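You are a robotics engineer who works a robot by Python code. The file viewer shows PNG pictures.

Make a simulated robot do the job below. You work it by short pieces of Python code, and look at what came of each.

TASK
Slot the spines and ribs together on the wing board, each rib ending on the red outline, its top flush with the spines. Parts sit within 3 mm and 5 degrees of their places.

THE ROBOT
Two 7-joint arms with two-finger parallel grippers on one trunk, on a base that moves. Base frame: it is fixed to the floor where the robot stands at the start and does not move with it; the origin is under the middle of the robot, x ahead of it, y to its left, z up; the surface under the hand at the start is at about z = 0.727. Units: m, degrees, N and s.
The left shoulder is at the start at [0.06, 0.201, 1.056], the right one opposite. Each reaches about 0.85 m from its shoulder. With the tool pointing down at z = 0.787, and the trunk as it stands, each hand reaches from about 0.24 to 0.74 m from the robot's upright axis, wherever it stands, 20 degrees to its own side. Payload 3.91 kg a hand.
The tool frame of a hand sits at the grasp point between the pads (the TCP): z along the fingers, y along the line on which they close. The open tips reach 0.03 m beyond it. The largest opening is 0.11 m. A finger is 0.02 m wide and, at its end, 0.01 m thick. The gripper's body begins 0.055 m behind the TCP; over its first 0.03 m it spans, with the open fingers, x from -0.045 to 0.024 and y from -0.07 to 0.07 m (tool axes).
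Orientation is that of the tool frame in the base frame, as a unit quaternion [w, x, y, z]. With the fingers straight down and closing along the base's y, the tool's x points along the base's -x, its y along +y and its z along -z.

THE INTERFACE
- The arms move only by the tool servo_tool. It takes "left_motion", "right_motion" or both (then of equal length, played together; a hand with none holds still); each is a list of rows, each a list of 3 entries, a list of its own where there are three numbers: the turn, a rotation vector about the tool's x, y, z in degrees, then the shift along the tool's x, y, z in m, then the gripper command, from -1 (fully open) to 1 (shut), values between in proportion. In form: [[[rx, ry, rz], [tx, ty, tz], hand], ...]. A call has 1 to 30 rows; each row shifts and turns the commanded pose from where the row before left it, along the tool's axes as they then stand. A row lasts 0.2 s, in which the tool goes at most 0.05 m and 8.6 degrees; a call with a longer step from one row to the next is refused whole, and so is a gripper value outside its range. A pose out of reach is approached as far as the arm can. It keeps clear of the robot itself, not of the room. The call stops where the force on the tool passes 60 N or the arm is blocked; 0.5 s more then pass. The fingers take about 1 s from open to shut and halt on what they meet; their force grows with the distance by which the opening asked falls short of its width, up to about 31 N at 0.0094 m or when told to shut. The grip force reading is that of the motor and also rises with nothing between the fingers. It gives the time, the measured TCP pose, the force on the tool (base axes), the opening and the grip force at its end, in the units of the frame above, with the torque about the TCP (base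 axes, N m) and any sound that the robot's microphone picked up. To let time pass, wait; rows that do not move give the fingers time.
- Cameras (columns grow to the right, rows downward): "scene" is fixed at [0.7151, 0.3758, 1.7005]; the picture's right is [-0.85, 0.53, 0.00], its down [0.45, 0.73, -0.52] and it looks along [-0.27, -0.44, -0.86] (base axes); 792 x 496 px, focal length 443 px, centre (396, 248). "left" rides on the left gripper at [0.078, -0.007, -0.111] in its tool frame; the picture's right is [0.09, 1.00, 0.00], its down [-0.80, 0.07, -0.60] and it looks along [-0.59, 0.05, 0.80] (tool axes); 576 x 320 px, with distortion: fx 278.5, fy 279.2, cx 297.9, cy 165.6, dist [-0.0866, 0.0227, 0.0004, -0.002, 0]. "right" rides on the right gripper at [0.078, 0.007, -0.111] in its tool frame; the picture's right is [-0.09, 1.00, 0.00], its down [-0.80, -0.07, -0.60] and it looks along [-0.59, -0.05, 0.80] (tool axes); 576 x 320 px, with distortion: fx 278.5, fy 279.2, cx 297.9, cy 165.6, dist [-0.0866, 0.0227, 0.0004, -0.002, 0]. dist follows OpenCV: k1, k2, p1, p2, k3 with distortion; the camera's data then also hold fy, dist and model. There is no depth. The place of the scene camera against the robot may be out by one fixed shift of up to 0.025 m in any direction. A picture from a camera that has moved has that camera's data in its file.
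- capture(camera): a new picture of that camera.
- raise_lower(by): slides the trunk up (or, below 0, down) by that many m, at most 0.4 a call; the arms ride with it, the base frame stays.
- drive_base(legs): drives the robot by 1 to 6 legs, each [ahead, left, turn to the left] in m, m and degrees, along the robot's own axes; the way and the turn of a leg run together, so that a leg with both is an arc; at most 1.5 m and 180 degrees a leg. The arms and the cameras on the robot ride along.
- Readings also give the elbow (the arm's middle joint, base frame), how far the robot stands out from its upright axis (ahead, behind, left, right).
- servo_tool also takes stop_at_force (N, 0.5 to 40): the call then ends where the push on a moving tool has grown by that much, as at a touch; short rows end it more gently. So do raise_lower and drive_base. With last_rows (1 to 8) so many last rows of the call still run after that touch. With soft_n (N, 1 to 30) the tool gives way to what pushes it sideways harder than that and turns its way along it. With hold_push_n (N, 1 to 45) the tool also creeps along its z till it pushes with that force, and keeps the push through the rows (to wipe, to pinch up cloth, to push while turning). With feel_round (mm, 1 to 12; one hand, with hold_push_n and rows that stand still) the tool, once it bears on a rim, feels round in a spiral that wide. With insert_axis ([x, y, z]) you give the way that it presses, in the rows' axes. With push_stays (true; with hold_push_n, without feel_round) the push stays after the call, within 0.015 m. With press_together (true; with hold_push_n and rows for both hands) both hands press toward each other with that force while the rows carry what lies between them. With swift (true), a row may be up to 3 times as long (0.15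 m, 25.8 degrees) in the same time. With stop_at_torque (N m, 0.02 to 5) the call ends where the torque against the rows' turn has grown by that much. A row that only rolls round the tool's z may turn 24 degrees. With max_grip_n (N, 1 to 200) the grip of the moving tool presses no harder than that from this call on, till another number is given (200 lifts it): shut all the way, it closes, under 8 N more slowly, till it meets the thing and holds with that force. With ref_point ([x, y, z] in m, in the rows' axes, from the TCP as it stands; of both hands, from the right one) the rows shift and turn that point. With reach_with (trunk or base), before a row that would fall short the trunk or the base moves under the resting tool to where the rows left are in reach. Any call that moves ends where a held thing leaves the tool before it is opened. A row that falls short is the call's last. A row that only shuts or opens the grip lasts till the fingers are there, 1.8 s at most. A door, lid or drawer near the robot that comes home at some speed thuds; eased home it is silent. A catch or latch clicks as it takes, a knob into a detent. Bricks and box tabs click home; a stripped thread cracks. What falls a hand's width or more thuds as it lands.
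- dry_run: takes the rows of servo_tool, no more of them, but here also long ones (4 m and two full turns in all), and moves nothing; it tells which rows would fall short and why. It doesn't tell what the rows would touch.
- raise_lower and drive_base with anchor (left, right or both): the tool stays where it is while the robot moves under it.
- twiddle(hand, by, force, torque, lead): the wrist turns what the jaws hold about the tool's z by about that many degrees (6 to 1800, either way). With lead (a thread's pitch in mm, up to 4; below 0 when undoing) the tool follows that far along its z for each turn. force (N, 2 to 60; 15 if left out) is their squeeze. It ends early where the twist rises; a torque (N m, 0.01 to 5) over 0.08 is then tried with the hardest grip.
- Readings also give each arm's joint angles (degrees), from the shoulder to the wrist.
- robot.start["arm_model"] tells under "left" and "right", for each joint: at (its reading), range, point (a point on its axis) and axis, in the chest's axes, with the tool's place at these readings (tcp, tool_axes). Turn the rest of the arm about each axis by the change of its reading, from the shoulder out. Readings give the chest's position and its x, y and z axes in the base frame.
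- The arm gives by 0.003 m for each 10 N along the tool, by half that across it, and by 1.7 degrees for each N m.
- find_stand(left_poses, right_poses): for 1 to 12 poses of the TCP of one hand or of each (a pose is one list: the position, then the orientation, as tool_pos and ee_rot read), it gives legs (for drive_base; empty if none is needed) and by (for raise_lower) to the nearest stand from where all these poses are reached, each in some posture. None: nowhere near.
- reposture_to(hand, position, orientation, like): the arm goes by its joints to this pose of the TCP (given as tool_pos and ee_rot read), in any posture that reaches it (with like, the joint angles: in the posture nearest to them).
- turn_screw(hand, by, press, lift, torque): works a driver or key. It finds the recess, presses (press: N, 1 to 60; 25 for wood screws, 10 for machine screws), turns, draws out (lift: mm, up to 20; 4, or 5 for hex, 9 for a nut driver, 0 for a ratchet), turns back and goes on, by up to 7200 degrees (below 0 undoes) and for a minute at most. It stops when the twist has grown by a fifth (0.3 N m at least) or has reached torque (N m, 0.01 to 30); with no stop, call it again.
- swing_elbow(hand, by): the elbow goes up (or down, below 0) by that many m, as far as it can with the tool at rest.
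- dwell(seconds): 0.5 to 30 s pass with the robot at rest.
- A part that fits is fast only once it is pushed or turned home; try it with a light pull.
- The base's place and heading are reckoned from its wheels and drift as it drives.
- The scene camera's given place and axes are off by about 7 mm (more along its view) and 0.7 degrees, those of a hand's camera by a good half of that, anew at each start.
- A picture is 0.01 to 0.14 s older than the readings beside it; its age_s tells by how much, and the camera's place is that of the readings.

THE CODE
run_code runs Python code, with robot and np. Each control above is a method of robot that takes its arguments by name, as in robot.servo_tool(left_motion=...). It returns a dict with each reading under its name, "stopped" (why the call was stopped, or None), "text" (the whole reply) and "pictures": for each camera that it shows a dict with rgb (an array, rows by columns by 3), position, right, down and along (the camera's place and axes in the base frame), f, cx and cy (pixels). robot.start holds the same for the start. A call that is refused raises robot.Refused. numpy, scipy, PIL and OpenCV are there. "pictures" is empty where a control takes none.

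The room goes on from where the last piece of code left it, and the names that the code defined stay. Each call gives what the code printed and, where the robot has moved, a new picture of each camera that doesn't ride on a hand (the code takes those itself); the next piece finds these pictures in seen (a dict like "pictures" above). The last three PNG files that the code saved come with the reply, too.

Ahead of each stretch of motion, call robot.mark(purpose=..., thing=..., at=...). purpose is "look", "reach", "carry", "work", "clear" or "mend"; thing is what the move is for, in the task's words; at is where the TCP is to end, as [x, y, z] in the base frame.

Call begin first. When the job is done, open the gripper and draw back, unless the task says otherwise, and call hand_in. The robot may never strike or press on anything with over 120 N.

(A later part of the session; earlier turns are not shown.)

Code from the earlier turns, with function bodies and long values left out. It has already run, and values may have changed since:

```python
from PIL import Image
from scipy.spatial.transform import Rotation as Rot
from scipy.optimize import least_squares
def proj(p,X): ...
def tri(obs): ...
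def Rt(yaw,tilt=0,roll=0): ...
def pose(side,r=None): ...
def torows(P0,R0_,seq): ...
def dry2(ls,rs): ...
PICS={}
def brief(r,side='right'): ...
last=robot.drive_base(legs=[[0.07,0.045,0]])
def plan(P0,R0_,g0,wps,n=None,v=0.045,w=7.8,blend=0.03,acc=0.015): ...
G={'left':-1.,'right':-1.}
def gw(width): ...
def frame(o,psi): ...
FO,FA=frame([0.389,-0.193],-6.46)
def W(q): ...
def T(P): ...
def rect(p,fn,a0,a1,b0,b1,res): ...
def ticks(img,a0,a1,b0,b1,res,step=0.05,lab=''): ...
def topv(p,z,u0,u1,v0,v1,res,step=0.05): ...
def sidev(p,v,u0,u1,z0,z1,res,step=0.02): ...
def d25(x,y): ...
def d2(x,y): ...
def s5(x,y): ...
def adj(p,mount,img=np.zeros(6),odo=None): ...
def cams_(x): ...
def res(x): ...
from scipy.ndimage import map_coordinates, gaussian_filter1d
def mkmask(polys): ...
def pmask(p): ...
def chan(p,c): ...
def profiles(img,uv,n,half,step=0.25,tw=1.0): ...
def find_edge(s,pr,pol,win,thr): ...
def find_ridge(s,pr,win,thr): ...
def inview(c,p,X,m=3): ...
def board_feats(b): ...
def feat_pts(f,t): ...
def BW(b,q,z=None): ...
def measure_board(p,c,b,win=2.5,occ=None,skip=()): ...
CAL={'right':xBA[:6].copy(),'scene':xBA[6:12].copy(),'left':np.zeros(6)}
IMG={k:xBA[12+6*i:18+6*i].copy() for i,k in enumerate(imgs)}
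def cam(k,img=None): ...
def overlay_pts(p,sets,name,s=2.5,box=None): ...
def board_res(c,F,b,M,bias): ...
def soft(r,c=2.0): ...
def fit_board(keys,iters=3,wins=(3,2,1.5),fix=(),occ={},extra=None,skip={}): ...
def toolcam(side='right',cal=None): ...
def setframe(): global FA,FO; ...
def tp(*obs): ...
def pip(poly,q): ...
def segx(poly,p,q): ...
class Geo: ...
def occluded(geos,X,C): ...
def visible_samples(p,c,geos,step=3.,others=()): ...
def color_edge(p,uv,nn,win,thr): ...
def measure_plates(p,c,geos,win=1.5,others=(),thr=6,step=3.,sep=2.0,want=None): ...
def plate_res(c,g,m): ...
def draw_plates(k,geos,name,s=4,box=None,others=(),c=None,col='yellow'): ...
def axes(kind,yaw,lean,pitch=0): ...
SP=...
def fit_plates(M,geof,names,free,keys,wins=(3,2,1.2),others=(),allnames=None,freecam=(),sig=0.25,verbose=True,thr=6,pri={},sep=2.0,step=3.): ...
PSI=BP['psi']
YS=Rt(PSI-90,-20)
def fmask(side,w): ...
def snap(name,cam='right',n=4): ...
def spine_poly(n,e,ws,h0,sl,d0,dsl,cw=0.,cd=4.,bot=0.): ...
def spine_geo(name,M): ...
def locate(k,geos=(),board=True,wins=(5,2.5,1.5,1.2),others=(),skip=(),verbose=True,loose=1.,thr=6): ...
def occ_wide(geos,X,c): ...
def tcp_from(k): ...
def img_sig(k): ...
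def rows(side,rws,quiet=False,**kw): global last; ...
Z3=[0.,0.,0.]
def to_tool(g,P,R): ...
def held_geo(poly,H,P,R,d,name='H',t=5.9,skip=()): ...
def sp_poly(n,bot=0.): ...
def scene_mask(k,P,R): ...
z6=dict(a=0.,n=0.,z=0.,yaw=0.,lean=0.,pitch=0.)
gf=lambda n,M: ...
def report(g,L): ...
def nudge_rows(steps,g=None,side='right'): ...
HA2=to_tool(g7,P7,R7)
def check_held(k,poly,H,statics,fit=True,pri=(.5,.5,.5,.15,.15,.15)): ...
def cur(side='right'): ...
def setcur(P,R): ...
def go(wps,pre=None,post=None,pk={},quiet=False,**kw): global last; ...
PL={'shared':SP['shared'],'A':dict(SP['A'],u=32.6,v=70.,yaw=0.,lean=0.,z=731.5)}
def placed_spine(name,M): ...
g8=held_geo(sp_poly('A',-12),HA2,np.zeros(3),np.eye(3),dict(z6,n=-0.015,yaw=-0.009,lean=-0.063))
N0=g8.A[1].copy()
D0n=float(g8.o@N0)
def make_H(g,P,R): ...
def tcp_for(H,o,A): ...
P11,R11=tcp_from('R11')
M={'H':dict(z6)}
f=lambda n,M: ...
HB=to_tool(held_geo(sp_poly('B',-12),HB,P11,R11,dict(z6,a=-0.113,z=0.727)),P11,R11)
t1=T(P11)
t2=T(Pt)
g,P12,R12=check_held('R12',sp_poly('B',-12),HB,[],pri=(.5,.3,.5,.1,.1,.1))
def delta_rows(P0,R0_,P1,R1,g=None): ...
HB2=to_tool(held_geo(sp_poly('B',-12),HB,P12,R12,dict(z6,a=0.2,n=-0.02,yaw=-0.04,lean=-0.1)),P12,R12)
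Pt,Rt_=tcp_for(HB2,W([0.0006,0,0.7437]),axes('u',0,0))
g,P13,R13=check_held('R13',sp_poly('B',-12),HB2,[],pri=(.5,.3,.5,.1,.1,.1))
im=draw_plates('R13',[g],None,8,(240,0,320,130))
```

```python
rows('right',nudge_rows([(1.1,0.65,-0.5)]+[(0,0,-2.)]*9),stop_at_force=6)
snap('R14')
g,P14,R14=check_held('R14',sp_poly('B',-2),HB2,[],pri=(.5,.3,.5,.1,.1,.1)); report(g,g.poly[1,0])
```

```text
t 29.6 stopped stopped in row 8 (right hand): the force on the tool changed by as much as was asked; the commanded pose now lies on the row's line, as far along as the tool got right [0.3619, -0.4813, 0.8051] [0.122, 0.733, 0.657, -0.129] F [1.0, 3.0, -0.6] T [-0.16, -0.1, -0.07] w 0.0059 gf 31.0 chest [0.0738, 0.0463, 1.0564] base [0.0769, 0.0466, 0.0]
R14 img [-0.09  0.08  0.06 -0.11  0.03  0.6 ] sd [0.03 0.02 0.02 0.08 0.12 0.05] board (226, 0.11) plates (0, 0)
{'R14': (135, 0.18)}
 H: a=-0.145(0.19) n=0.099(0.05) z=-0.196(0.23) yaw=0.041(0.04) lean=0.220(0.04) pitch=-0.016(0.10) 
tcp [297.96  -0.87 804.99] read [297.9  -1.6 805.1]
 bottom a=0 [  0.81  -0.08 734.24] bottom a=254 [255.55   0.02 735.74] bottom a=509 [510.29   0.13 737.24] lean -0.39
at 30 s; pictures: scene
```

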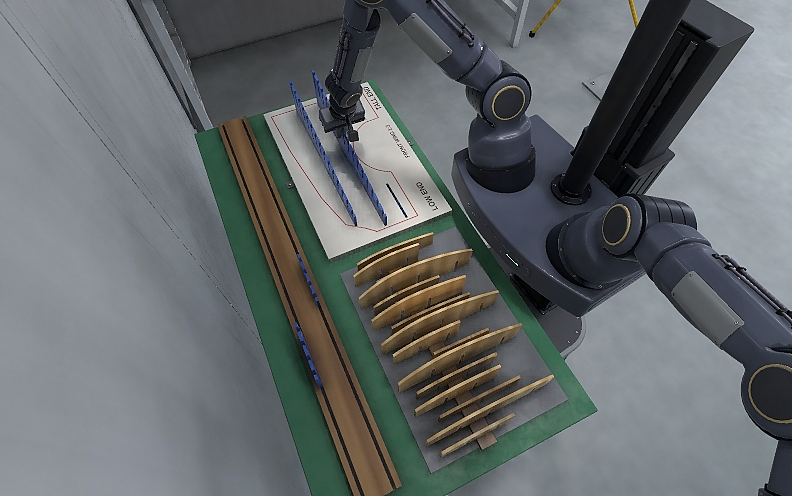

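```python
rows('right',nudge_rows([(-0.9,0.2,0.0,-0.2,0.2,0)]+[(0,0,-1.5)]*8),stop_at_force=7)
snap('R15')
g,P15,R15=check_held('R15',sp_poly('B',-2),HB2,[],pri=(.5,.3,.5,.1,.1,.1)); report(g,g.poly[1,0])
```

```text
t 31.6 stopped stopped in row 7 (right hand): the force on the tool changed by as much as was asked; the commanded pose now lies on the row's line, as far along as the tool got right [0.362, -0.4817, 0.7988] [0.116, 0.734, 0.657, -0.127] F [2.1, 0.0, -0.7] T [0.1, -0.15, -0.01] w 0.0059 gf 30.9 chest [0.0738, 0.0458, 1.0563] base [0.0769, 0.0466, 0.0]
R15 img [-0.04  0.01 -0.01  0.07 -0.38  0.71] sd [0.03 0.02 0.02 0.07 0.12 0.05] board (200, 0.1) plates (0, 0)
{'R15': (133, 0.19)}
 H: a=0.310(0.24) n=0.069(0.05) z=-0.124(0.26) yaw=0.071(0.04) lean=0.180(0.04) pitch=0.025(0.10) 
tcp [297.99  -0.83 798.87] read [298.3  -1.5 798.8]
 bottom a=0 [  0.51  -0.23 731.55] bottom a=254 [255.25  -0.24 730.17] bottom a=509 [509.99  -0.25 728.79] lean -0.15
at 32 s; pictures: scene
```

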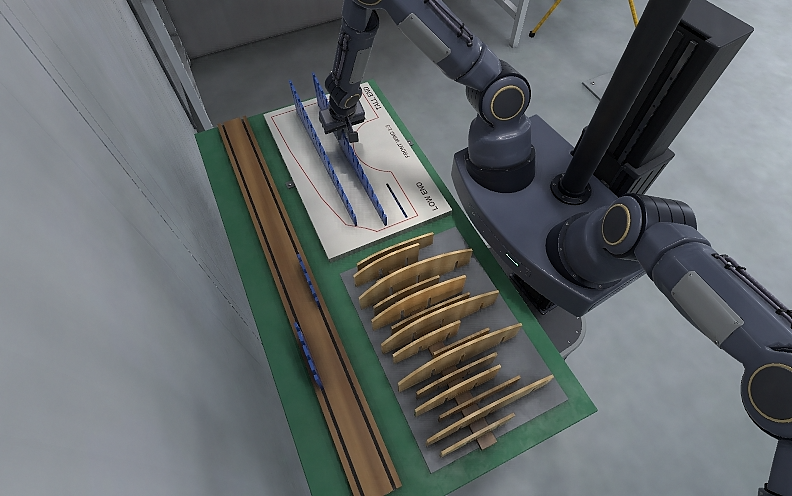

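```python
PL['B']=dict(SP['B'],u=0.55,v=0.,yaw=0.,lean=0.,z=731.5)
SP['C'].update(v=235.3,yaw=-0.04,lean=0.,d0=16.,dsl=0.075,sl=0.14)
fit_plates(SP,spine_geo,['C'],[('C','u',2),('C','v',.4),('C','h0',3),('C','sl',.03),('C','d0',1),('C','dsl',.01)],['R0','R1'],wins=(2,1.2),step=2.)
Y0=Rt(PSI-90); setcur(P15,R15); o=gw(0.036)
gC=W([-0.070,0.2350,0.762])
robot.mark(purpose='reach',thing='low short spine',at=gC.tolist())
go([(P15+[0,0,0.09],R15,o),(gC+[0,0,0.10],Y0,o),(gC,Y0,o)],pre=o,pk=dict(blend=0.04))
snap('R16'); snap('S16','scene',8)
pls=[placed_spine(n,PL) for n in 'AB']
locate('R16',[spine_geo('C',SP)]+pls); P,R=tcp_from('R16'); print(T(P),Rot.from_matrix(R@Y0.T).as_rotvec(degrees=True)@FA.T)
draw_plates('R16',[spine_geo('C',SP)]+pls,'a.png',3,(0,0,576,230));
draw_plates('S16',pls,'b.png',7,(270,60,410,240));
```

```text
{'R0': (102, 0.2), 'R1': (121, 0.27)}
 C: u=-136.798(0.15) v=234.625(0.28) h0=34.118(0.39) sl=0.139(0.00) d0=16.039(0.64) dsl=0.077(0.01) 
t 36.3 stopped None right [0.6345, -0.1386, 0.7601] [0.0, 0.745, 0.668, -0.001] F [0.0, -0.1, -0.3] T [0.01, 0.01, -0.04] w 0.036 gf 0.1 chest [0.0743, 0.0453, 1.0577] base [0.0769, 0.0466, 0.0]
  rows 18 err mm [-2.6 -3.2 -1.9] deg [-0.08 -0.09  0.04] [-2.1, 63.9, -6.7, 76.8, -21.4, 41.2, 111.8]
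R16 img [ 0.12 -0.15 -0.1  -0.63 -0.36 -0.07] sd [0.09 0.05 0.03 0.05 0.13 0.23] board (34, 0.25) plates (140, 0.36)
[-0.0718  0.2323  0.7611] [0.0827 0.0981 0.1131]
at 36 s; pictures: scene, a.png, b.png
```

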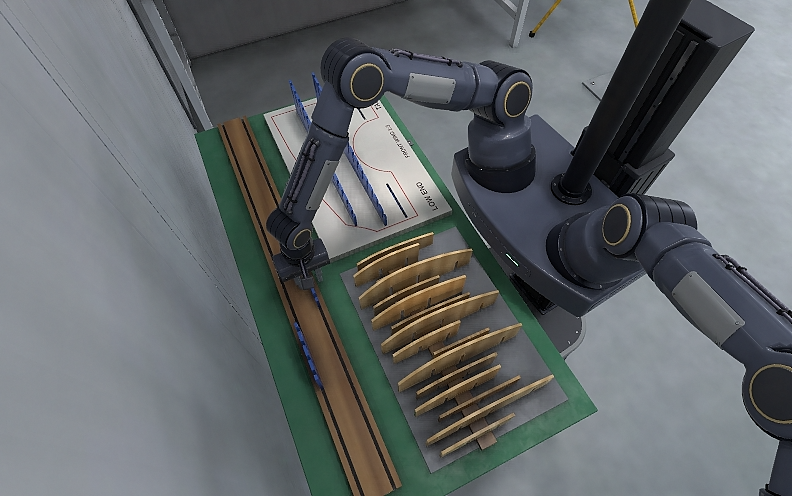

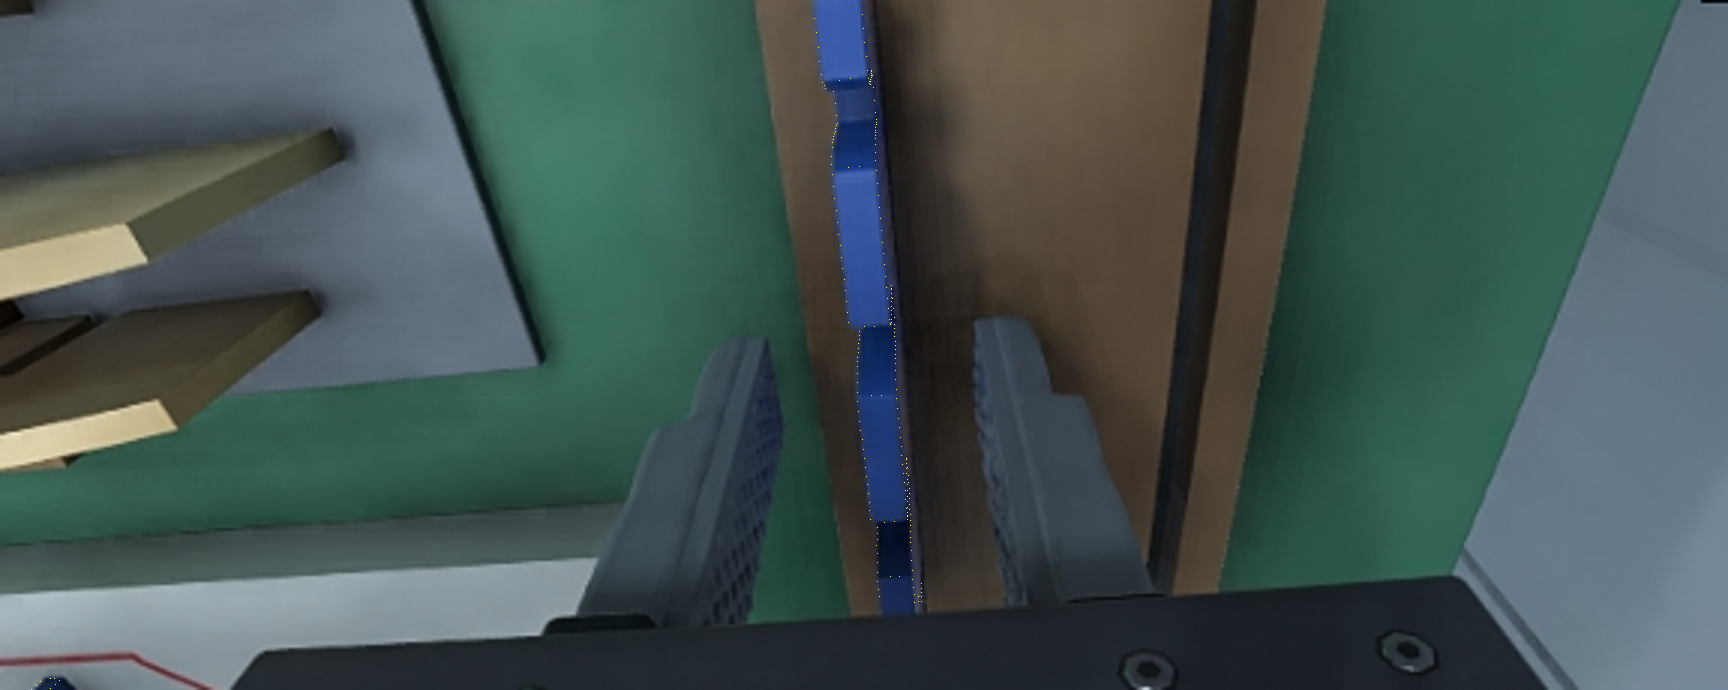

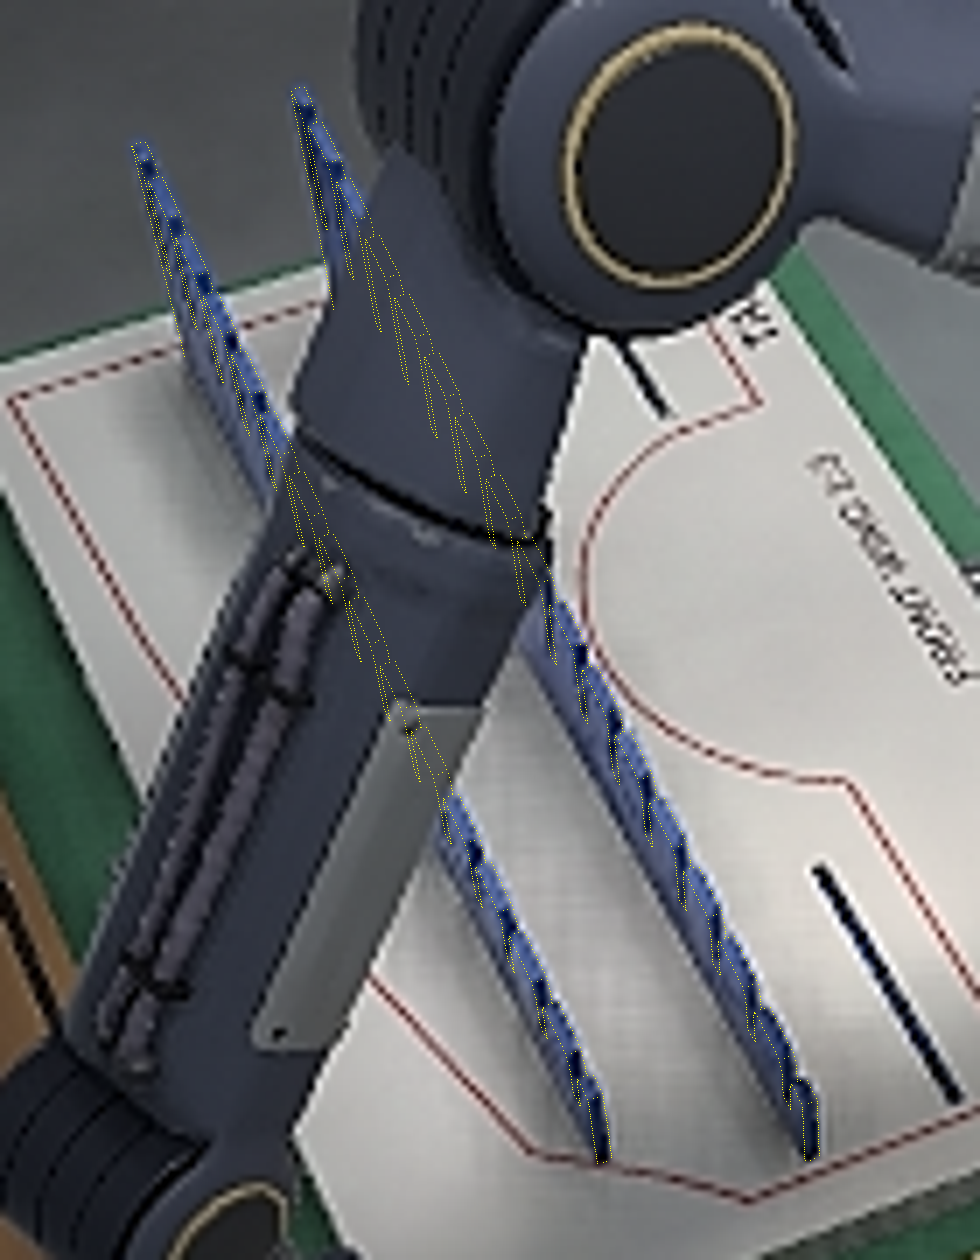

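```python
P16,R16=tcp_from('R16')
fit_plates(SP,spine_geo,['C'],[('C','u',1),('C','v',.4),('C','h0',2),('C','sl',.02),('C','d0',1),('C','dsl',.01),('C','yaw',.1),('C','lean',.3)],['R0','R1','R16'],wins=(2,1.2),step=1.5)
rows('right',nudge_rows([(0,SP['C']['v']-0.36-T(P16)[1]*1000,0.5)],g=gw(0.028))+[[Z3,Z3,1.]])
snap('R17'); locate('R17',[],others=[spine_geo('C',SP)]+pls); P17,R17=tcp_from('R17'); print(T(P17))
HC=make_H(spine_geo('C',SP),P17,R17)
M={'H':dict(z6)}; f=lambda n,M:held_geo(sp_poly('C',0),HC,P17,R17,M['H'],skip=(0,))
fit_plates(M,f,['H'],[('H',b,s) for b,s in zip(z6,(1,.3,1,.15,.15,.15))],['R17'],wins=(4,2,1.2),step=1.5,pri={('H',b):0 for b in z6})
draw_plates('R17',[f('H',M)],'a.png',3,(0,0,576,230));
```

```text
{'R0': (130, 0.17), 'R1': (134, 0.27), 'R16': (135, 0.37)}
 C: u=-136.776(0.06) v=234.889(0.09) h0=34.033(0.15) sl=0.141(0.00) d0=15.944(0.59) dsl=0.078(0.01) yaw=-0.048(0.04) lean=0.433(0.15) 
t 37.2 stopped None right [0.6373, -0.1393, 0.7609] [0.0, 0.745, 0.668, -0.002] F [-1.3, 0.9, -0.2] T [0.02, 0.03, -0.02] w 0.0054 gf 30.7 chest [0.0742, 0.0453, 1.0577] base [0.0769, 0.0466, 0.0]
R17 img [ 0.02 -0.07 -0.02 -0.21 -0.58 -0.06] sd [0.1  0.07 0.07 0.24 0.29 0.39] board (38, 0.15) plates (0, 0)
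[-0.0714  0.2349  0.7607]
{'R17': (72, 0.33)}
 H: a=1.402(0.20) n=-0.108(0.09) z=-2.536(0.65) yaw=-0.032(0.08) lean=0.142(0.13) pitch=-0.083(0.15)
at 37 s; pictures: scene, a.png
```

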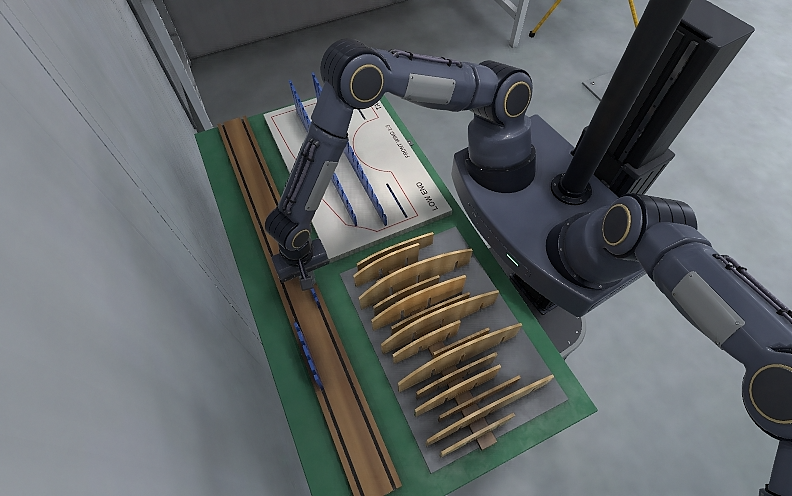

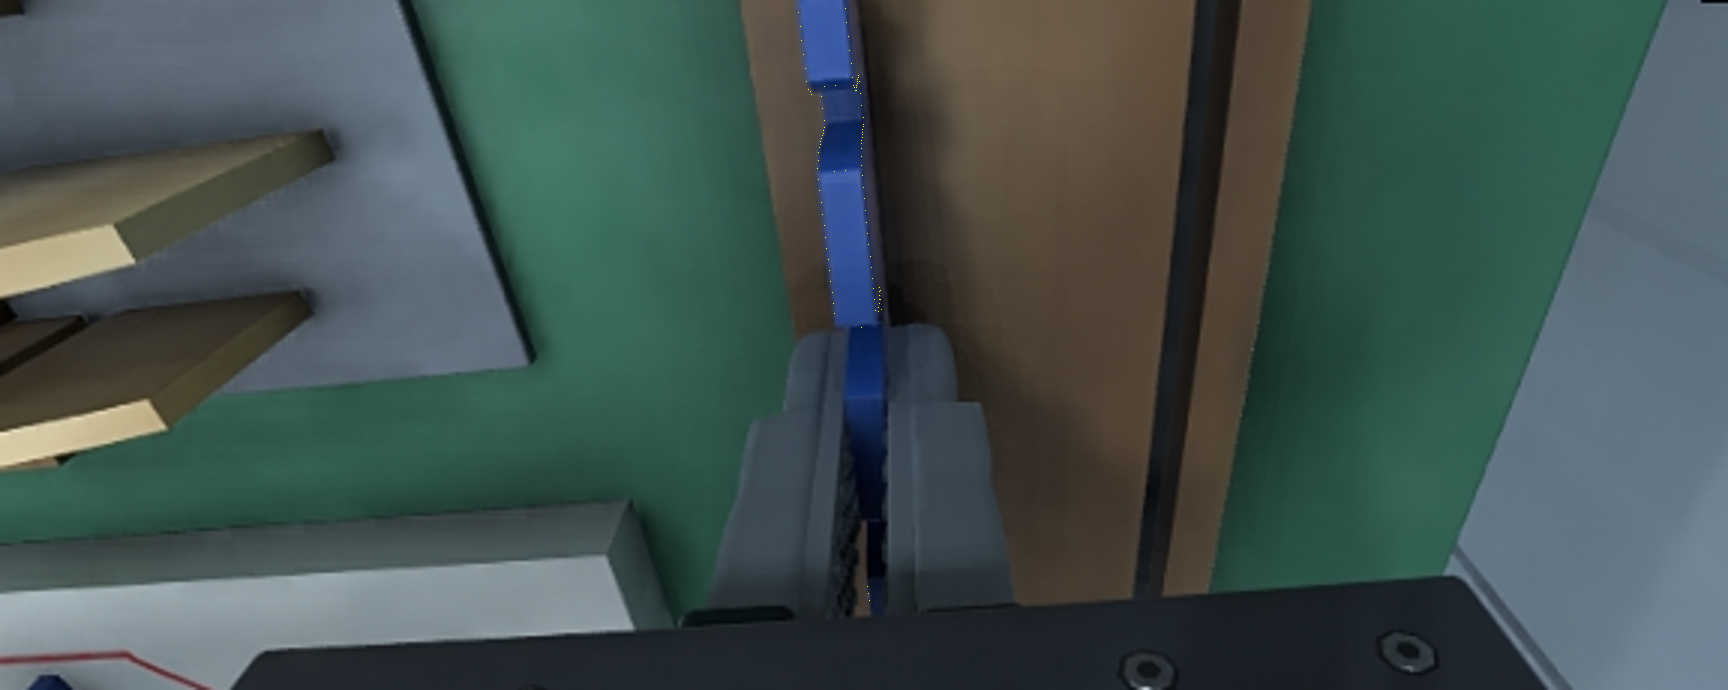

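```python
def top_profile(k,g,a0,a1,topf,n=600):
    c=cam(k); a=np.linspace(a0,a1,n); out=0
    for dn in(-1,0,1):
        uv=proj(c,g.w(np.stack([a,np.full(n,dn),topf(a)],1))); out=out+map_coordinates(chan(PICS[k],'b'),[uv[:,1],uv[:,0]],order=3)
    return a,out/3
def prof_edges(a,pr,thr=4):
    gr=gaussian_filter1d(pr,2,order=1)/(a[1]-a[0]); m=np.abs(gr); o=[]
    for i in range(1,len(a)-1):
        if m[i]>thr and m[i]>=m[i-1] and m[i]>m[i+1]: o.append((round(float(a[i]+(a[1]-a[0])*0.5*(m[i-1]-m[i+1])/(m[i-1]-2*m[i]+m[i+1])),2),int(gr[i])))
    return o
q=SP['C']; topf=lambda a:q['h0']+q['sl']*(a-14.75)
print('slot centres',14.75+32*np.arange(4))
print(prof_edges(*top_profile('R16',spine_geo('C',SP),15,130,topf),8))
print(prof_edges(*top_profile('R17',held_geo(sp_poly('C',0),HC,P17,R17,z6),15,130,topf),8))
q=SP['A']; print(14.75+32*np.arange(6,11)); print(prof_edges(*top_profile('R5',spine_geo('A',SP),200,330,topf),8))
print(prof_edges(*top_profile('R4',spine_geo('A',SP),260,480,topf,1000),6))
q=SP['B']; print(prof_edges(*top_profile('R10',spine_geo('B',SP),220,350,topf),8))
draw_plates('R16',[spine_geo('C',SP)],'a.png',6,(250,0,330,210));
```

```text
slot centres [ 14.75  46.75  78.75 110.75]
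[(18.26, 14), (20.44, 43), (41.48, -49), (51.75, 16), (73.31, -52), (84.06, 23), (91.65, -24), (127.05, -11)]
[(18.47, 15), (20.59, 42), (22.15, -8), (41.45, -47), (52.62, -18), (55.9, -8), (57.94, -9), (73.48, -20), (83.81, 10)]
[206.75 238.75 270.75 302.75 334.75]
[(208.44, 81), (211.73, 19), (232.97, -25), (244.59, -11), (265.16, -22), (297.34, -36)]
[(265.42, 60), (276.0, 27), (297.26, -28), (308.06, 23), (329.33, -24), (340.08, 18), (361.55, -29), (371.98, 17), (393.49, -18), (404.14, 14), (425.33, -19), (435.65, 14), (457.48, -20), (467.64, 11), (478.64, -12)]
[(224.81, 116), (233.14, -42), (239.38, 8), (243.83, 10), (265.39, -18), (276.1, 15), (277.11, -22), (298.08, -14), (308.72, 28), (320.55, -33)]
at 37 s; pictures: a.png
```

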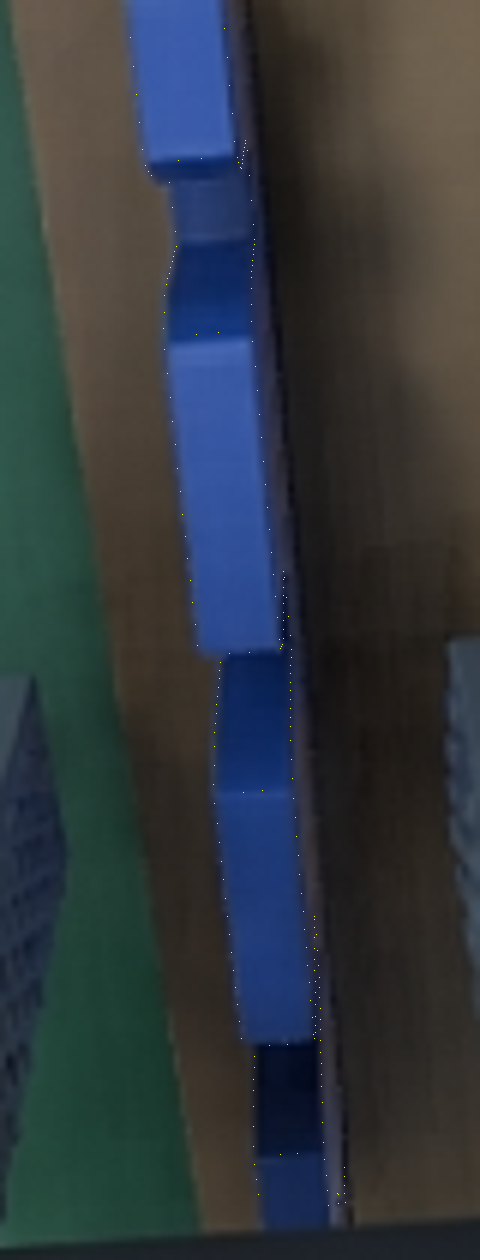

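```python
SETTLE=2
def go(wps,pre=None,post=None,pk={},quiet=False,settle=1,**kw):
    global last
    P,R=cur(); g0=G['right'] if pre is None else pre
    seq=plan(P,R,g0,wps,**pk); rws=torows(P,R,seq)
    if pre is not None: rws=[[Z3,Z3,float(pre)]]+rws
    rws=rws+[[Z3,Z3,rws[-1][2]]]*settle
    if post is not None: rws=rws+[[Z3,Z3,float(post)]]
    d=robot.dry_run(right_motion=rws)['text']
    if 'every row is in reach' not in d: raise RuntimeError(d)
    last=robot.servo_tool(right_motion=rws,**kw); G['right']=rws[-1][2]
    P,R=pose('right')
    if not quiet: brief(last); print('  rows',len(rws),'err mm',np.round((P-seq[-1][0])@FA.T*1000,1),'deg',np.round(Rot.from_matrix(R@seq[-1][1].T).as_rotvec(degrees=True)@FA.T,2),last['right_joint angles'])
    return last
Pt,Rt_=tcp_for(HC,W([0.0006,-0.060,0.7465]),axes('u',0,0)); print(T(Pt),Rot.from_matrix(Rt_@Y0.T).as_rotvec(degrees=True)@FA.T)
setcur(P17,R17); t1=T(P17); t2=T(Pt)
robot.mark(purpose='carry',thing='low short spine',at=(Pt-[0,0,0.015]).tolist())
go([(W([t1[0]+0.002,t1[1],0.875]),R17,1),(W([t2[0],t2[1],0.875]),Rt_,1),(Pt,Rt_,1)],pk=dict(v=0.04,acc=0.012,blend=[0.05,0.035]))
snap('R18')
g,P18,R18=check_held('R18',sp_poly('C',-12),HC,pls,pri=(.2,.3,.2,.1,.1,.1)); report(g,g.poly[1,0])
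draw_plates('R18',[g]+pls,'a.png',3,(0,0,576,230));
```

```text
[ 0.066  -0.0604  0.7832] [ 0.2227 -0.0736  0.052 ]
t 41.1 stopped None right [0.3295, -0.2475, 0.783] [0.002, 0.744, 0.668, 0.001] F [-0.5, 0.4, -0.2] T [0.01, -0.03, 0.0] w 0.0053 gf 31.0 chest [0.0734, 0.0454, 1.0571] base [0.0769, 0.0466, 0.0]
  rows 18 err mm [ 3.   0.9 -0.2] deg [0.02 0.01 0.07] [-2.2, 41.3, -35.3, 139.6, -44.7, -5.9, 117.1]
R18 img [ 0.03 -0.01 -0.17 -0.12  0.39  0.41] sd [0.04 0.02 0.03 0.04 0.07 0.04] board (55, 0.14) plates (357, 0.39)
{'R18': (106, 0.21)}
 H: a=0.258(0.08) n=0.154(0.05) z=-0.037(0.19) yaw=-0.027(0.06) lean=-0.077(0.05) pitch=-0.019(0.10) 
tcp [ 68.05 -59.22 782.51] read [ 69.  -59.4 783. ]
 bottom a=0 [  3.03 -58.77 733.61] bottom a=62 [ 65.78 -58.74 733.77] bottom a=125 [128.52 -58.72 733.93] lean 0.04
at 41 s; pictures: scene, a.png
```

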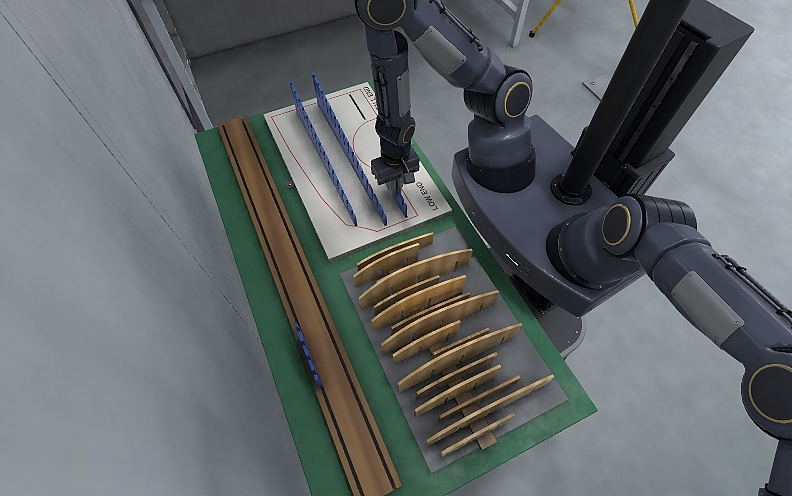

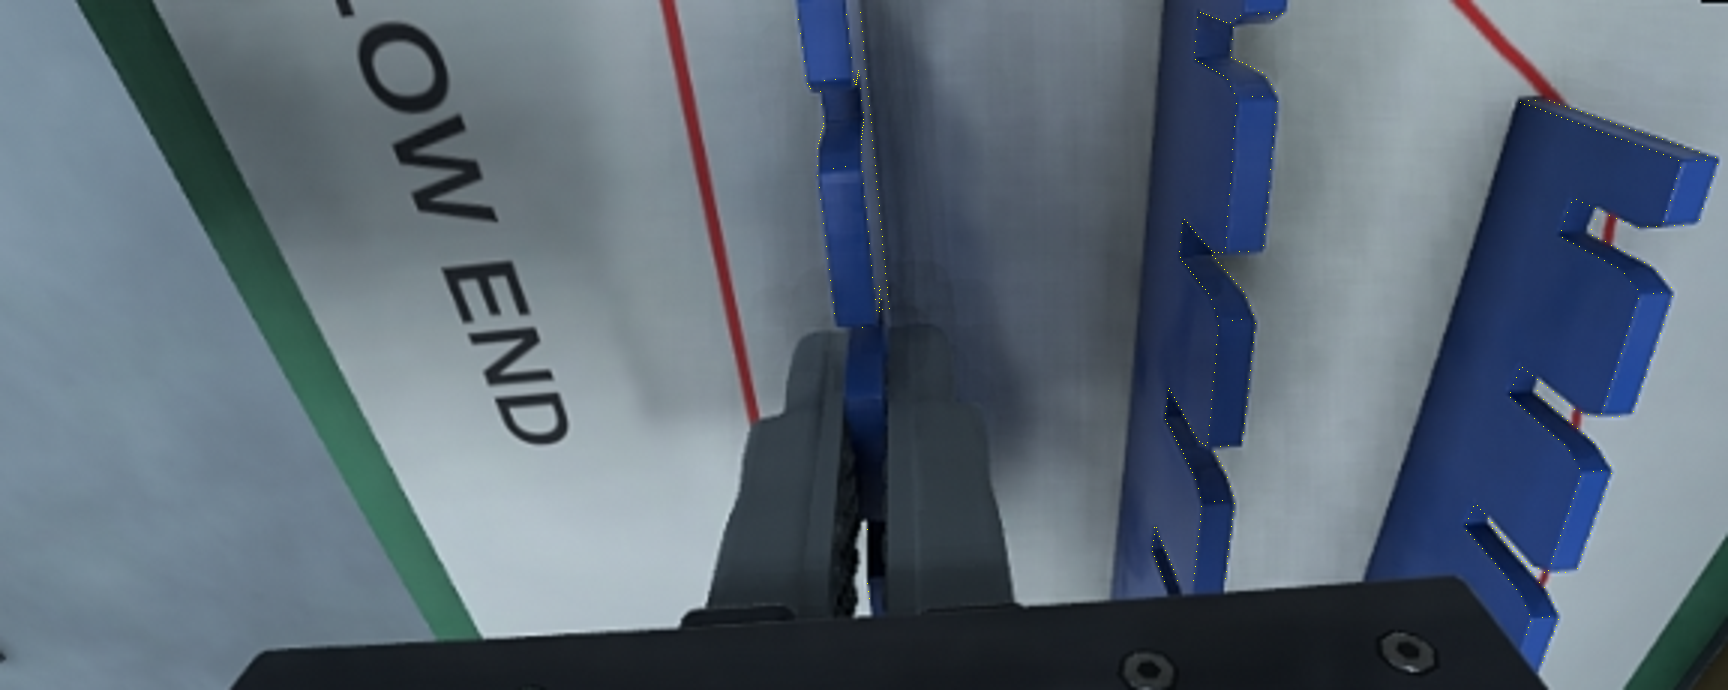

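```python
rows('right',nudge_rows([(-2.3,-1.25,-1.5)])+[[Z3,Z3,1.]])
snap('R19')
g,P19,R19=check_held('R19',sp_poly('C',-12),HC,pls,pri=(.2,.3,.2,.1,.1,.1)); report(g,g.poly[1,0])
im=draw_plates('R19',[g],None,8,(250,0,320,120)); im.save('c.png')
```

```text
t 41.9 stopped None right [0.3285, -0.2439, 0.7822] [0.001, 0.744, 0.668, 0.0] F [-0.7, -0.3, 0.3] T [0.02, 0.01, 0.0] w 0.0053 gf 31.5 chest [0.0734, 0.0453, 1.0571] base [0.0769, 0.0466, 0.0]
R19 img [ 0.02  0.03 -0.06  0.83  0.4   1.18] sd [0.04 0.02 0.03 0.04 0.07 0.04] board (55, 0.14) plates (342, 0.41)
{'R19': (106, 0.2)}
 H: a=0.266(0.08) n=0.149(0.05) z=-0.028(0.19) yaw=-0.040(0.06) lean=-0.091(0.05) pitch=-0.020(0.10) 
tcp [ 64.61 -60.47 782.16] read [ 65.6 -60.8 782.2]
 bottom a=0 [ -0.4  -60.   733.26] bottom a=62 [ 62.35 -60.04 733.43] bottom a=125 [125.09 -60.07 733.6 ] lean 0.09
at 42 s; pictures: scene, c.png
```

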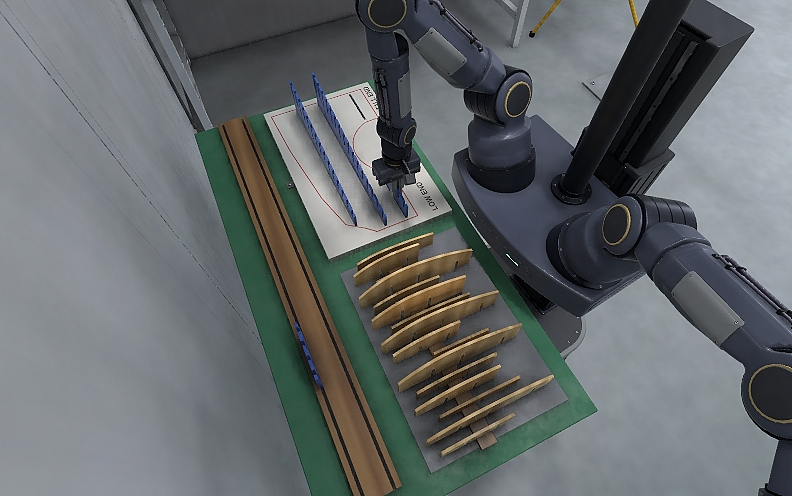

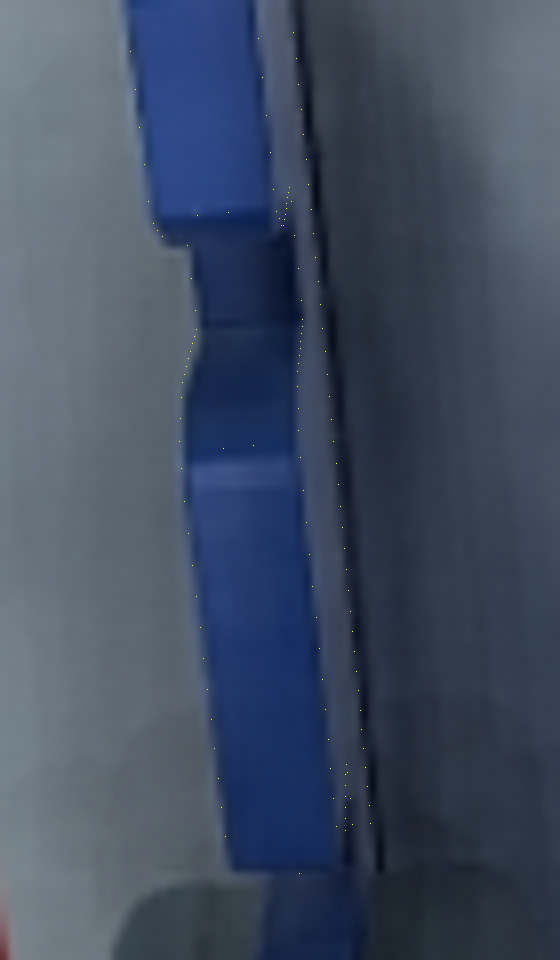

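```python
rows('right',nudge_rows([(1.0,0.03,-1.0)]+[(0,0,-2.)]*9),stop_at_force=7)
snap('R20')
g,P20,R20=check_held('R20',sp_poly('C',-2),HC,pls,pri=(.2,.3,.2,.1,.1,.1)); report(g,g.poly[1,0])
```

```text
t 43.4 stopped stopped in row 5 (right hand): the force on the tool changed by as much as was asked; the commanded pose now lies on the row's line, as far along as the tool got right [0.3282, -0.2426, 0.7758] [0.002, 0.744, 0.668, 0.001] F [0.1, -1.4, 1.6] T [0.0, -0.02, 0.0] w 0.0053 gf 31.0 chest [0.0734, 0.0453, 1.057] base [0.0769, 0.0466, 0.0]
R20 img [-0.08  0.06 -0.11 -0.77 -0.07  0.83] sd [0.04 0.03 0.03 0.04 0.07 0.04] board (52, 0.15) plates (320, 0.41)
{'R20': (99, 0.23)}
 H: a=0.249(0.08) n=0.218(0.04) z=0.036(0.18) yaw=0.016(0.05) lean=0.189(0.06) pitch=-0.003(0.10) 
tcp [ 64.11 -60.63 777.2 ] read [ 64.3 -61.3 775.8]
 bottom a=0 [ -0.93 -59.96 738.35] bottom a=62 [ 61.82 -59.89 738.54] bottom a=125 [124.56 -59.81 738.72] lean -0.25
at 43 s; pictures: scene
```

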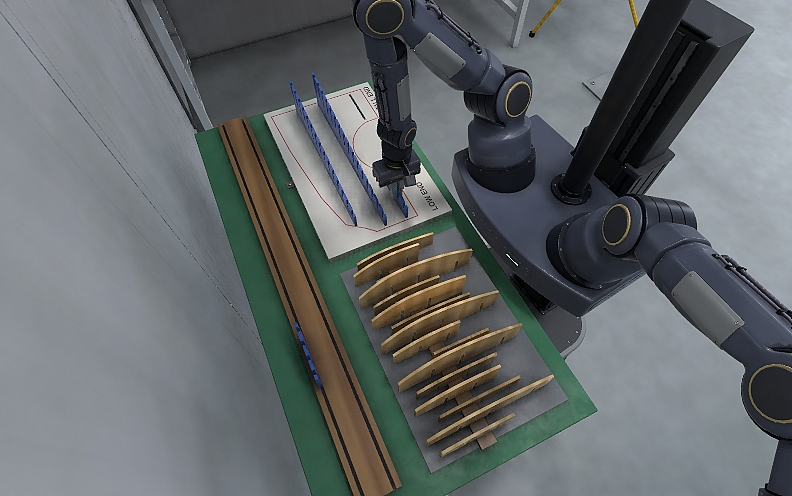

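```python
rows('right',nudge_rows([(0.8,0.0,0.2),(0.7,0.05,-0.3)]+[(0,0,-1.5)]*9),stop_at_force=7)
snap('R21')
g,P21,R21=check_held('R21',sp_poly('C',-2),HC,pls,pri=(.2,.3,.2,.1,.1,.1)); report(g,g.poly[1,0])
```

```text
t 46.2 stopped stopped in row 11 (right hand): the force on the tool changed by as much as was asked; the commanded pose now lies on the row's line, as far along as the tool got right [0.3286, -0.2433, 0.7679] [0.004, 0.744, 0.668, 0.003] F [0.8, 2.3, 1.7] T [-0.01, -0.07, 0.06] w 0.0053 gf 30.7 chest [0.0735, 0.0455, 1.057] base [0.0769, 0.0466, 0.0]
R21 img [-0.03  0.   -0.13  0.34  0.25 -0.56] sd [0.04 0.03 0.03 0.04 0.07 0.03] board (49, 0.17) plates (288, 0.43)
{'R21': (96, 0.28)}
 H: a=0.261(0.09) n=0.180(0.05) z=-0.054(0.19) yaw=0.001(0.06) lean=-0.085(0.07) pitch=-0.024(0.10) 
tcp [ 65.49 -60.74 768.22] read [ 65.  -60.8 767.9]
 bottom a=0 [  0.3  -60.13 729.55] bottom a=62 [ 63.05 -60.04 729.48] bottom a=125 [125.79 -59.95 729.41] lean -0.25
at 46 s; pictures: scene
```

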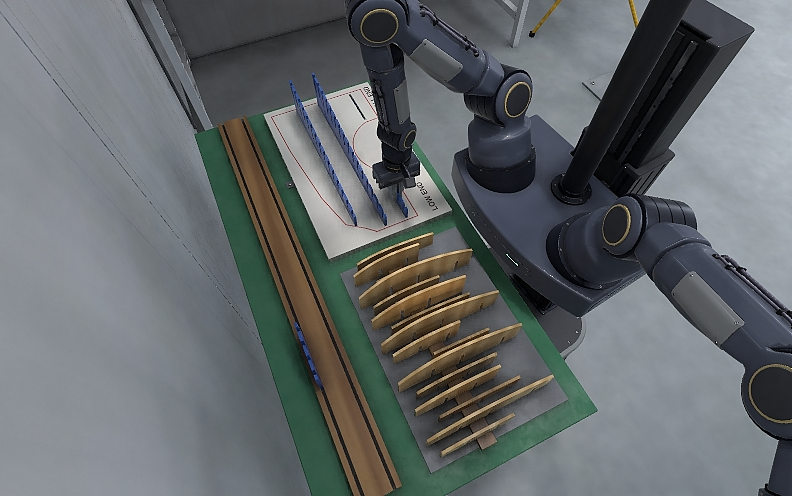

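```python
PL['C']=dict(SP['C'],u=0.5,v=-60.,yaw=0.,lean=0.,z=731.5)
LO={'m1':{'S4':d2(862,946),'L4':d25(997,182),'L5':d25(1072,12)},
'm2':{'S4':d2(1136,799),'L4':d25(415,131)},
'm3':{'S4':d2(680,547),'R1':d2(710,210),'R17':np.array([533,361])/3-.5},
'r1':{'S4':d2(803,973),'L4':np.array([440.4,82.9]),'L5':np.array([467.2,22.0])},
'r2':{'L4':np.array([497.4,89.7]),'L5':np.array([524.1,30.9]),'L3':d25(1334,11)},
'cfl':{'S4':s5(695,945),'L0':d2(199,260),'L1':d2(98,159),'R1':d2(662,230),'R0':d2(713,297)},
'olf':{'S4':s5(780,772),'L0':d2(58,139),'R1':d2(570,136),'R0':d2(636,218)},
'ol':{'S4':s5(935,806),'L0':d2(113,47),'R1':d2(647,48),'R0':d2(711,144)},
'cft':{'S4':s5(370,222),'L5':d25(806,351),'R4':d25(670,292),'R3':d25(801,499)},
'tip6':{'L2':d25(388,58),'S4':np.array([330+957/5,220+520/5])-.5},
'tip6f':{'L2':d25(1028,106),'L3':d25(983,310),'L4':d25(933,474),'S4':np.array([330+341/5,220+822/5])-.5},
'tip9':{'L2':d25(426,241),'S4':np.array([330+842/5,220+353/5])-.5},
'tip2':{'L3':d25(406,27),'L4':d25(435,262),'L5':d25(516,104),'S4':np.array([330+1116/5,220+778/5])-.5},
}
LK=['L0','L1','L2','L3','L4','L5']; IMG['L0']=IMG['R0'].copy()
X0=np.array([tri([(cam(k),uv) for k,uv in o.items()])[0] for o in LO.values()])
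def res(x):
    r=[]
    for i,o in enumerate(LO.values()):
        for k,uv in o.items():
            c=adj(PICS[k],x[:6],x[6+6*LK.index(k):][:6]) if k[0]=='L' else cam(k)
            r+=list(soft((proj(c,x[42+3*i:45+3*i]/1000)-uv)/0.6))
    r+=list(x[:6]/[.5,.5,.5,4,4,4])
    for i,k in enumerate(LK): r+=list((x[6+6*i:12+6*i]-(IMG['R0'] if k=='L0' else 0))/[.1,.1,.1,.7,.7,.7])
    return np.array(r)
sol=least_squares(res,np.r_[np.zeros(42),X0.ravel()*1000]); x=sol.x; print(sol.cost,x[:6].round(2)); print(x[6:42].reshape(6,6).round(2))
CAL['left']=x[:6].copy()
for i,k in enumerate(LK): IMG[k]=x[6+6*i:12+6*i].copy()
for i,(n,o) in enumerate(LO.items()):
    X=x[42+3*i:45+3*i]/1000; print(n,(T(X)*1000).round(1),[(k,(proj(cam(k),X)-uv).round(1).tolist()) for k,uv in o.items()])
ims=[sidev(cam(k),0.293,-0.36,-0.14,0.71,0.85,0.0005) for k in ('L1','L2','L5')]
Image.fromarray(np.hstack(ims)).save('a.png')
Image.fromarray(np.vstack([np.hstack([topv(cam(k),0.712,-0.62,0.0,-0.2,0.2,0.0008) for k in kk]) for kk in (('S4','L2'),('L3','L4'))])).save('b.png')
```

```text
11.750455603098352 [-0.01 -0.16  0.03 -1.16  0.07 -3.08]
[[-0.04  0.17  0.09  0.27  1.16 -0.1 ]
 [-0.04 -0.03  0.03  0.26 -0.15  0.24]
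 [-0.    0.04 -0.   -0.41 -0.05  0.07]
 [-0.01 -0.06  0.02  0.53 -0.09  0.03]
 [ 0.02  0.02 -0.02 -0.05  0.19 -0.36]
 [-0.03  0.01 -0.   -0.14  0.16  0.38]]
m1 [-558.8  159.9  707.5] [('S4', [-0.5, 0.4]), ('L4', [-0.2, -0.2]), ('L5', [-0.3, 0.1])]
m2 [-558.9 -171.4  706.1] [('S4', [0.3, -0.1]), ('L4', [0.2, -0.0])]
m3 [-69.2 159.4 709.4] [('S4', [-0.4, 0.4]), ('R1', [-1.9, 0.2]), ('R17', [-0.3, -0.1])]
r1 [-554.6  220.7  721.8] [('S4', [0.3, -0.8]), ('L4', [0.2, -0.1]), ('L5', [0.2, -0.1])]
r2 [-554.3  310.7  721.8] [('L4', [-0.5, 0.2]), ('L5', [0.3, 0.1]), ('L3', [0.1, -0.1])]
cfl [-29.2 168.5 729.7] [('S4', [0.3, -0.4]), ('L0', [0.6, -0.1]), ('L1', [-0.2, 0.4]), ('R1', [-0.4, -0.3]), ('R0', [0.1, 0.3])]
olf [ 46.6  92.7 729.9] [('S4', [0.2, 0.5]), ('L0', [-0.1, -0.2]), ('R1', [0.1, 0.1]), ('R0', [-0.2, 0.3])]
ol [ -6.9  29.1 730.8] [('S4', [-0.0, 0.3]), ('L0', [-0.1, -0.1]), ('R1', [0.1, -0.1]), ('R0', [-0.1, 0.2])]
cft [543.1 169.1 725.8] [('S4', [-0.4, 0.1]), ('L5', [-0.1, 0.2]), ('R4', [0.0, -0.1]), ('R3', [-0.3, 0.2])]
tip6 [-386.1 -150.9  763.2] [('L2', [-0.1, 0.1]), ('S4', [-0.1, 0.2])]
tip6f [-389.8  149.8  770.4] [('L2', [-0.1, 0.0]), ('L3', [0.1, 0.1]), ('L4', [0.2, -0.1]), ('S4', [0.1, -0.1])]
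tip9 [-293.  -150.9  757.8] [('L2', [-0.1, -0.0]), ('S4', [-0.3, 0.1])]
tip2 [-509.4 -145.3  768.1] [('L3', [0.3, 0.1]), ('L4', [-0.1, -0.2]), ('L5', [-0.4, 0.2]), ('S4', [-0.1, 0.0])]
at 46 s; pictures: a.png, b.png
```

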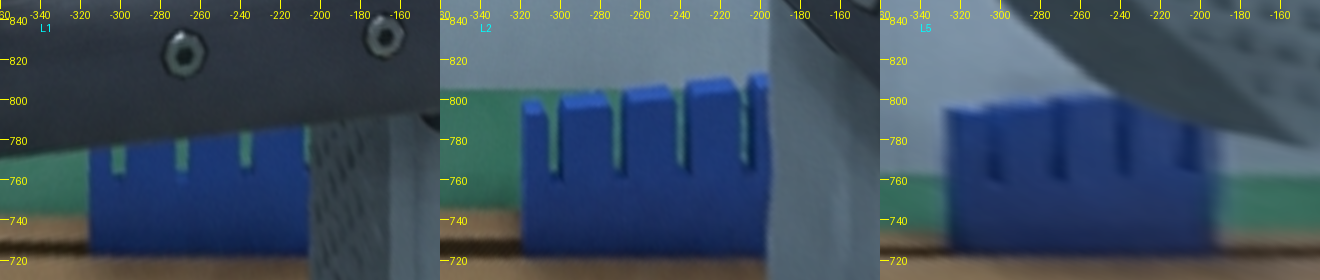

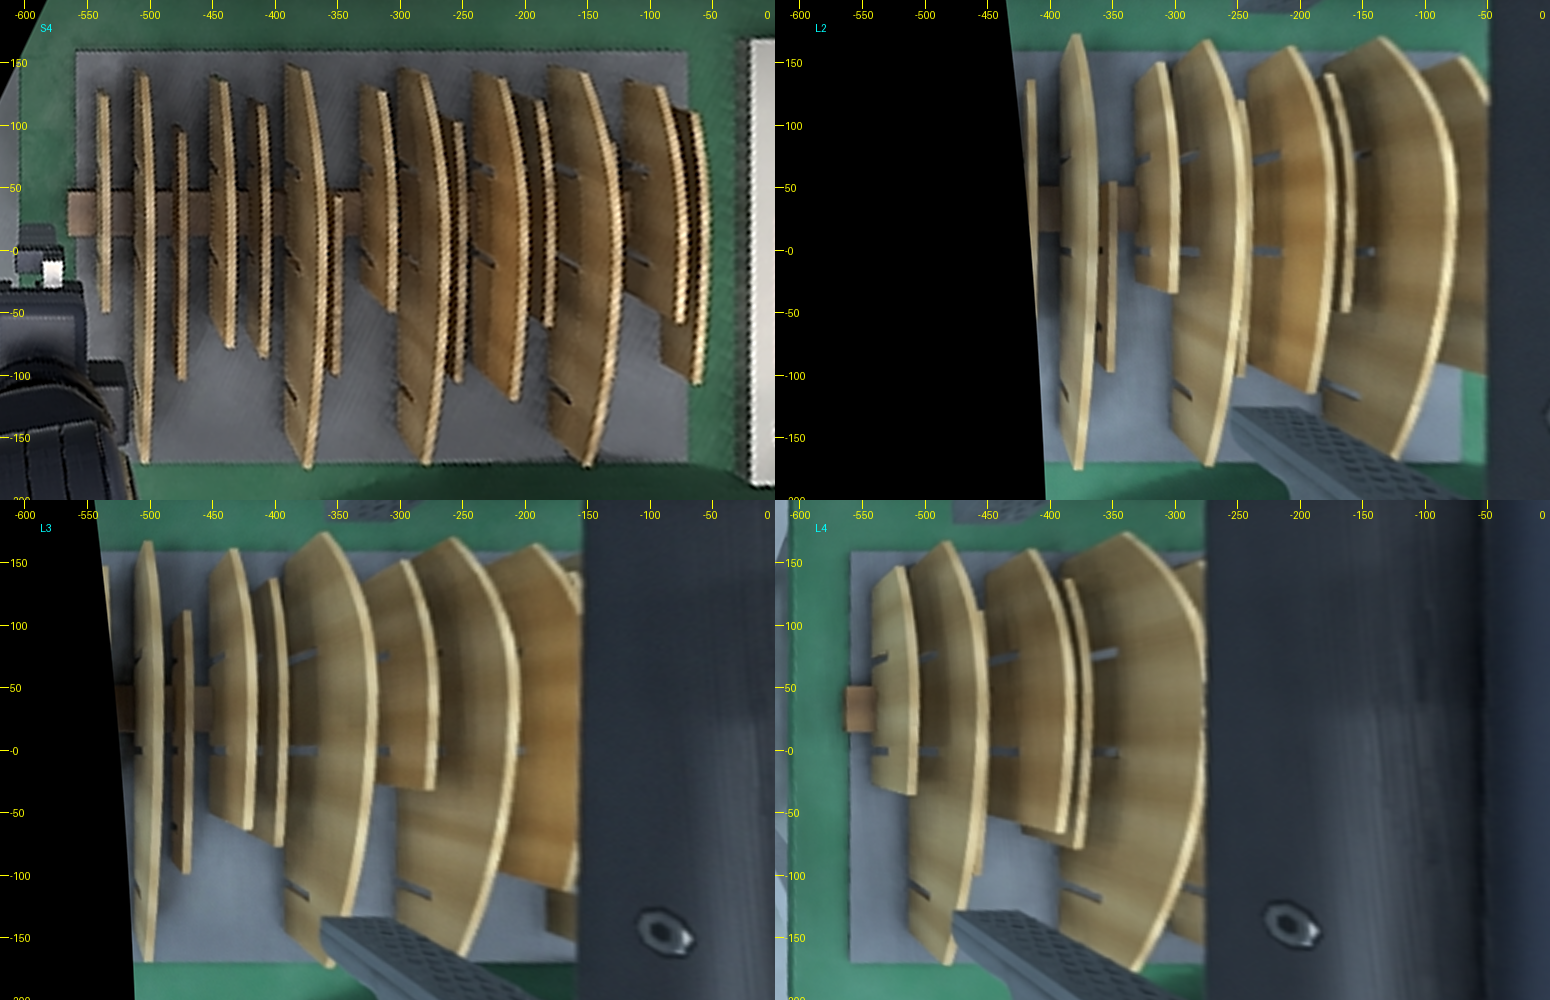

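```python
SP['D']=dict(n=4,u=-317.,v=296.3,yaw=-0.05,lean=0.,h0=68.,sl=.12,d0=33.,dsl=.06)
fit_plates(SP,spine_geo,['D'],[('D','u',4),('D','v',2),('D','h0',5),('D','sl',.03),('D','d0',4),('D','dsl',.02)],['L1','L2','L5'],wins=(3,2,1.2),step=2.)
setcur(P21,R21); o=gw(0.036); t1=T(P21)
uD=SP['D']['u']/1000+0.065; gD=W([uD,0.2958,0.790])
robot.mark(purpose='reach',thing='tall short spine',at=gD.tolist())
go([(P21+[0,0,0.13],R21,o),(W([uD+0.03,0.27,0.905]),Y0,gw(0.06)),(W([uD,0.288,0.885]),Y0,gw(0.06))],pre=o,pk=dict(blend=[0.05,0.03]))
snap('R22'); snap('S22','scene',8)
draw_plates('R22',[spine_geo('D',SP)],'a.png',3,(0,0,576,230));
```

```text
{'L1': (48, 0.33), 'L2': (184, 0.16), 'L5': (47, 0.33)}
 D: u=-315.951(0.10) v=296.810(0.16) h0=69.750(0.26) sl=0.117(0.00) d0=33.888(0.52) dsl=0.055(0.01) 
t 51.3 stopped None right [0.7122, 0.0284, 0.8806] [-0.004, 0.744, 0.668, -0.002] F [-0.6, 0.1, -0.1] T [0.0, 0.02, -0.01] w 0.06 gf 0.1 chest [0.0739, 0.0462, 1.0565] base [0.0769, 0.0466, 0.0]
  rows 18 err mm [ 3.9  2.8 -4.4] deg [-0.49  0.14  0.12] [-18.6, 73.1, -3.4, 41.8, -16.3, 72.1, 119.8]
at 51 s; pictures: scene, a.png
```

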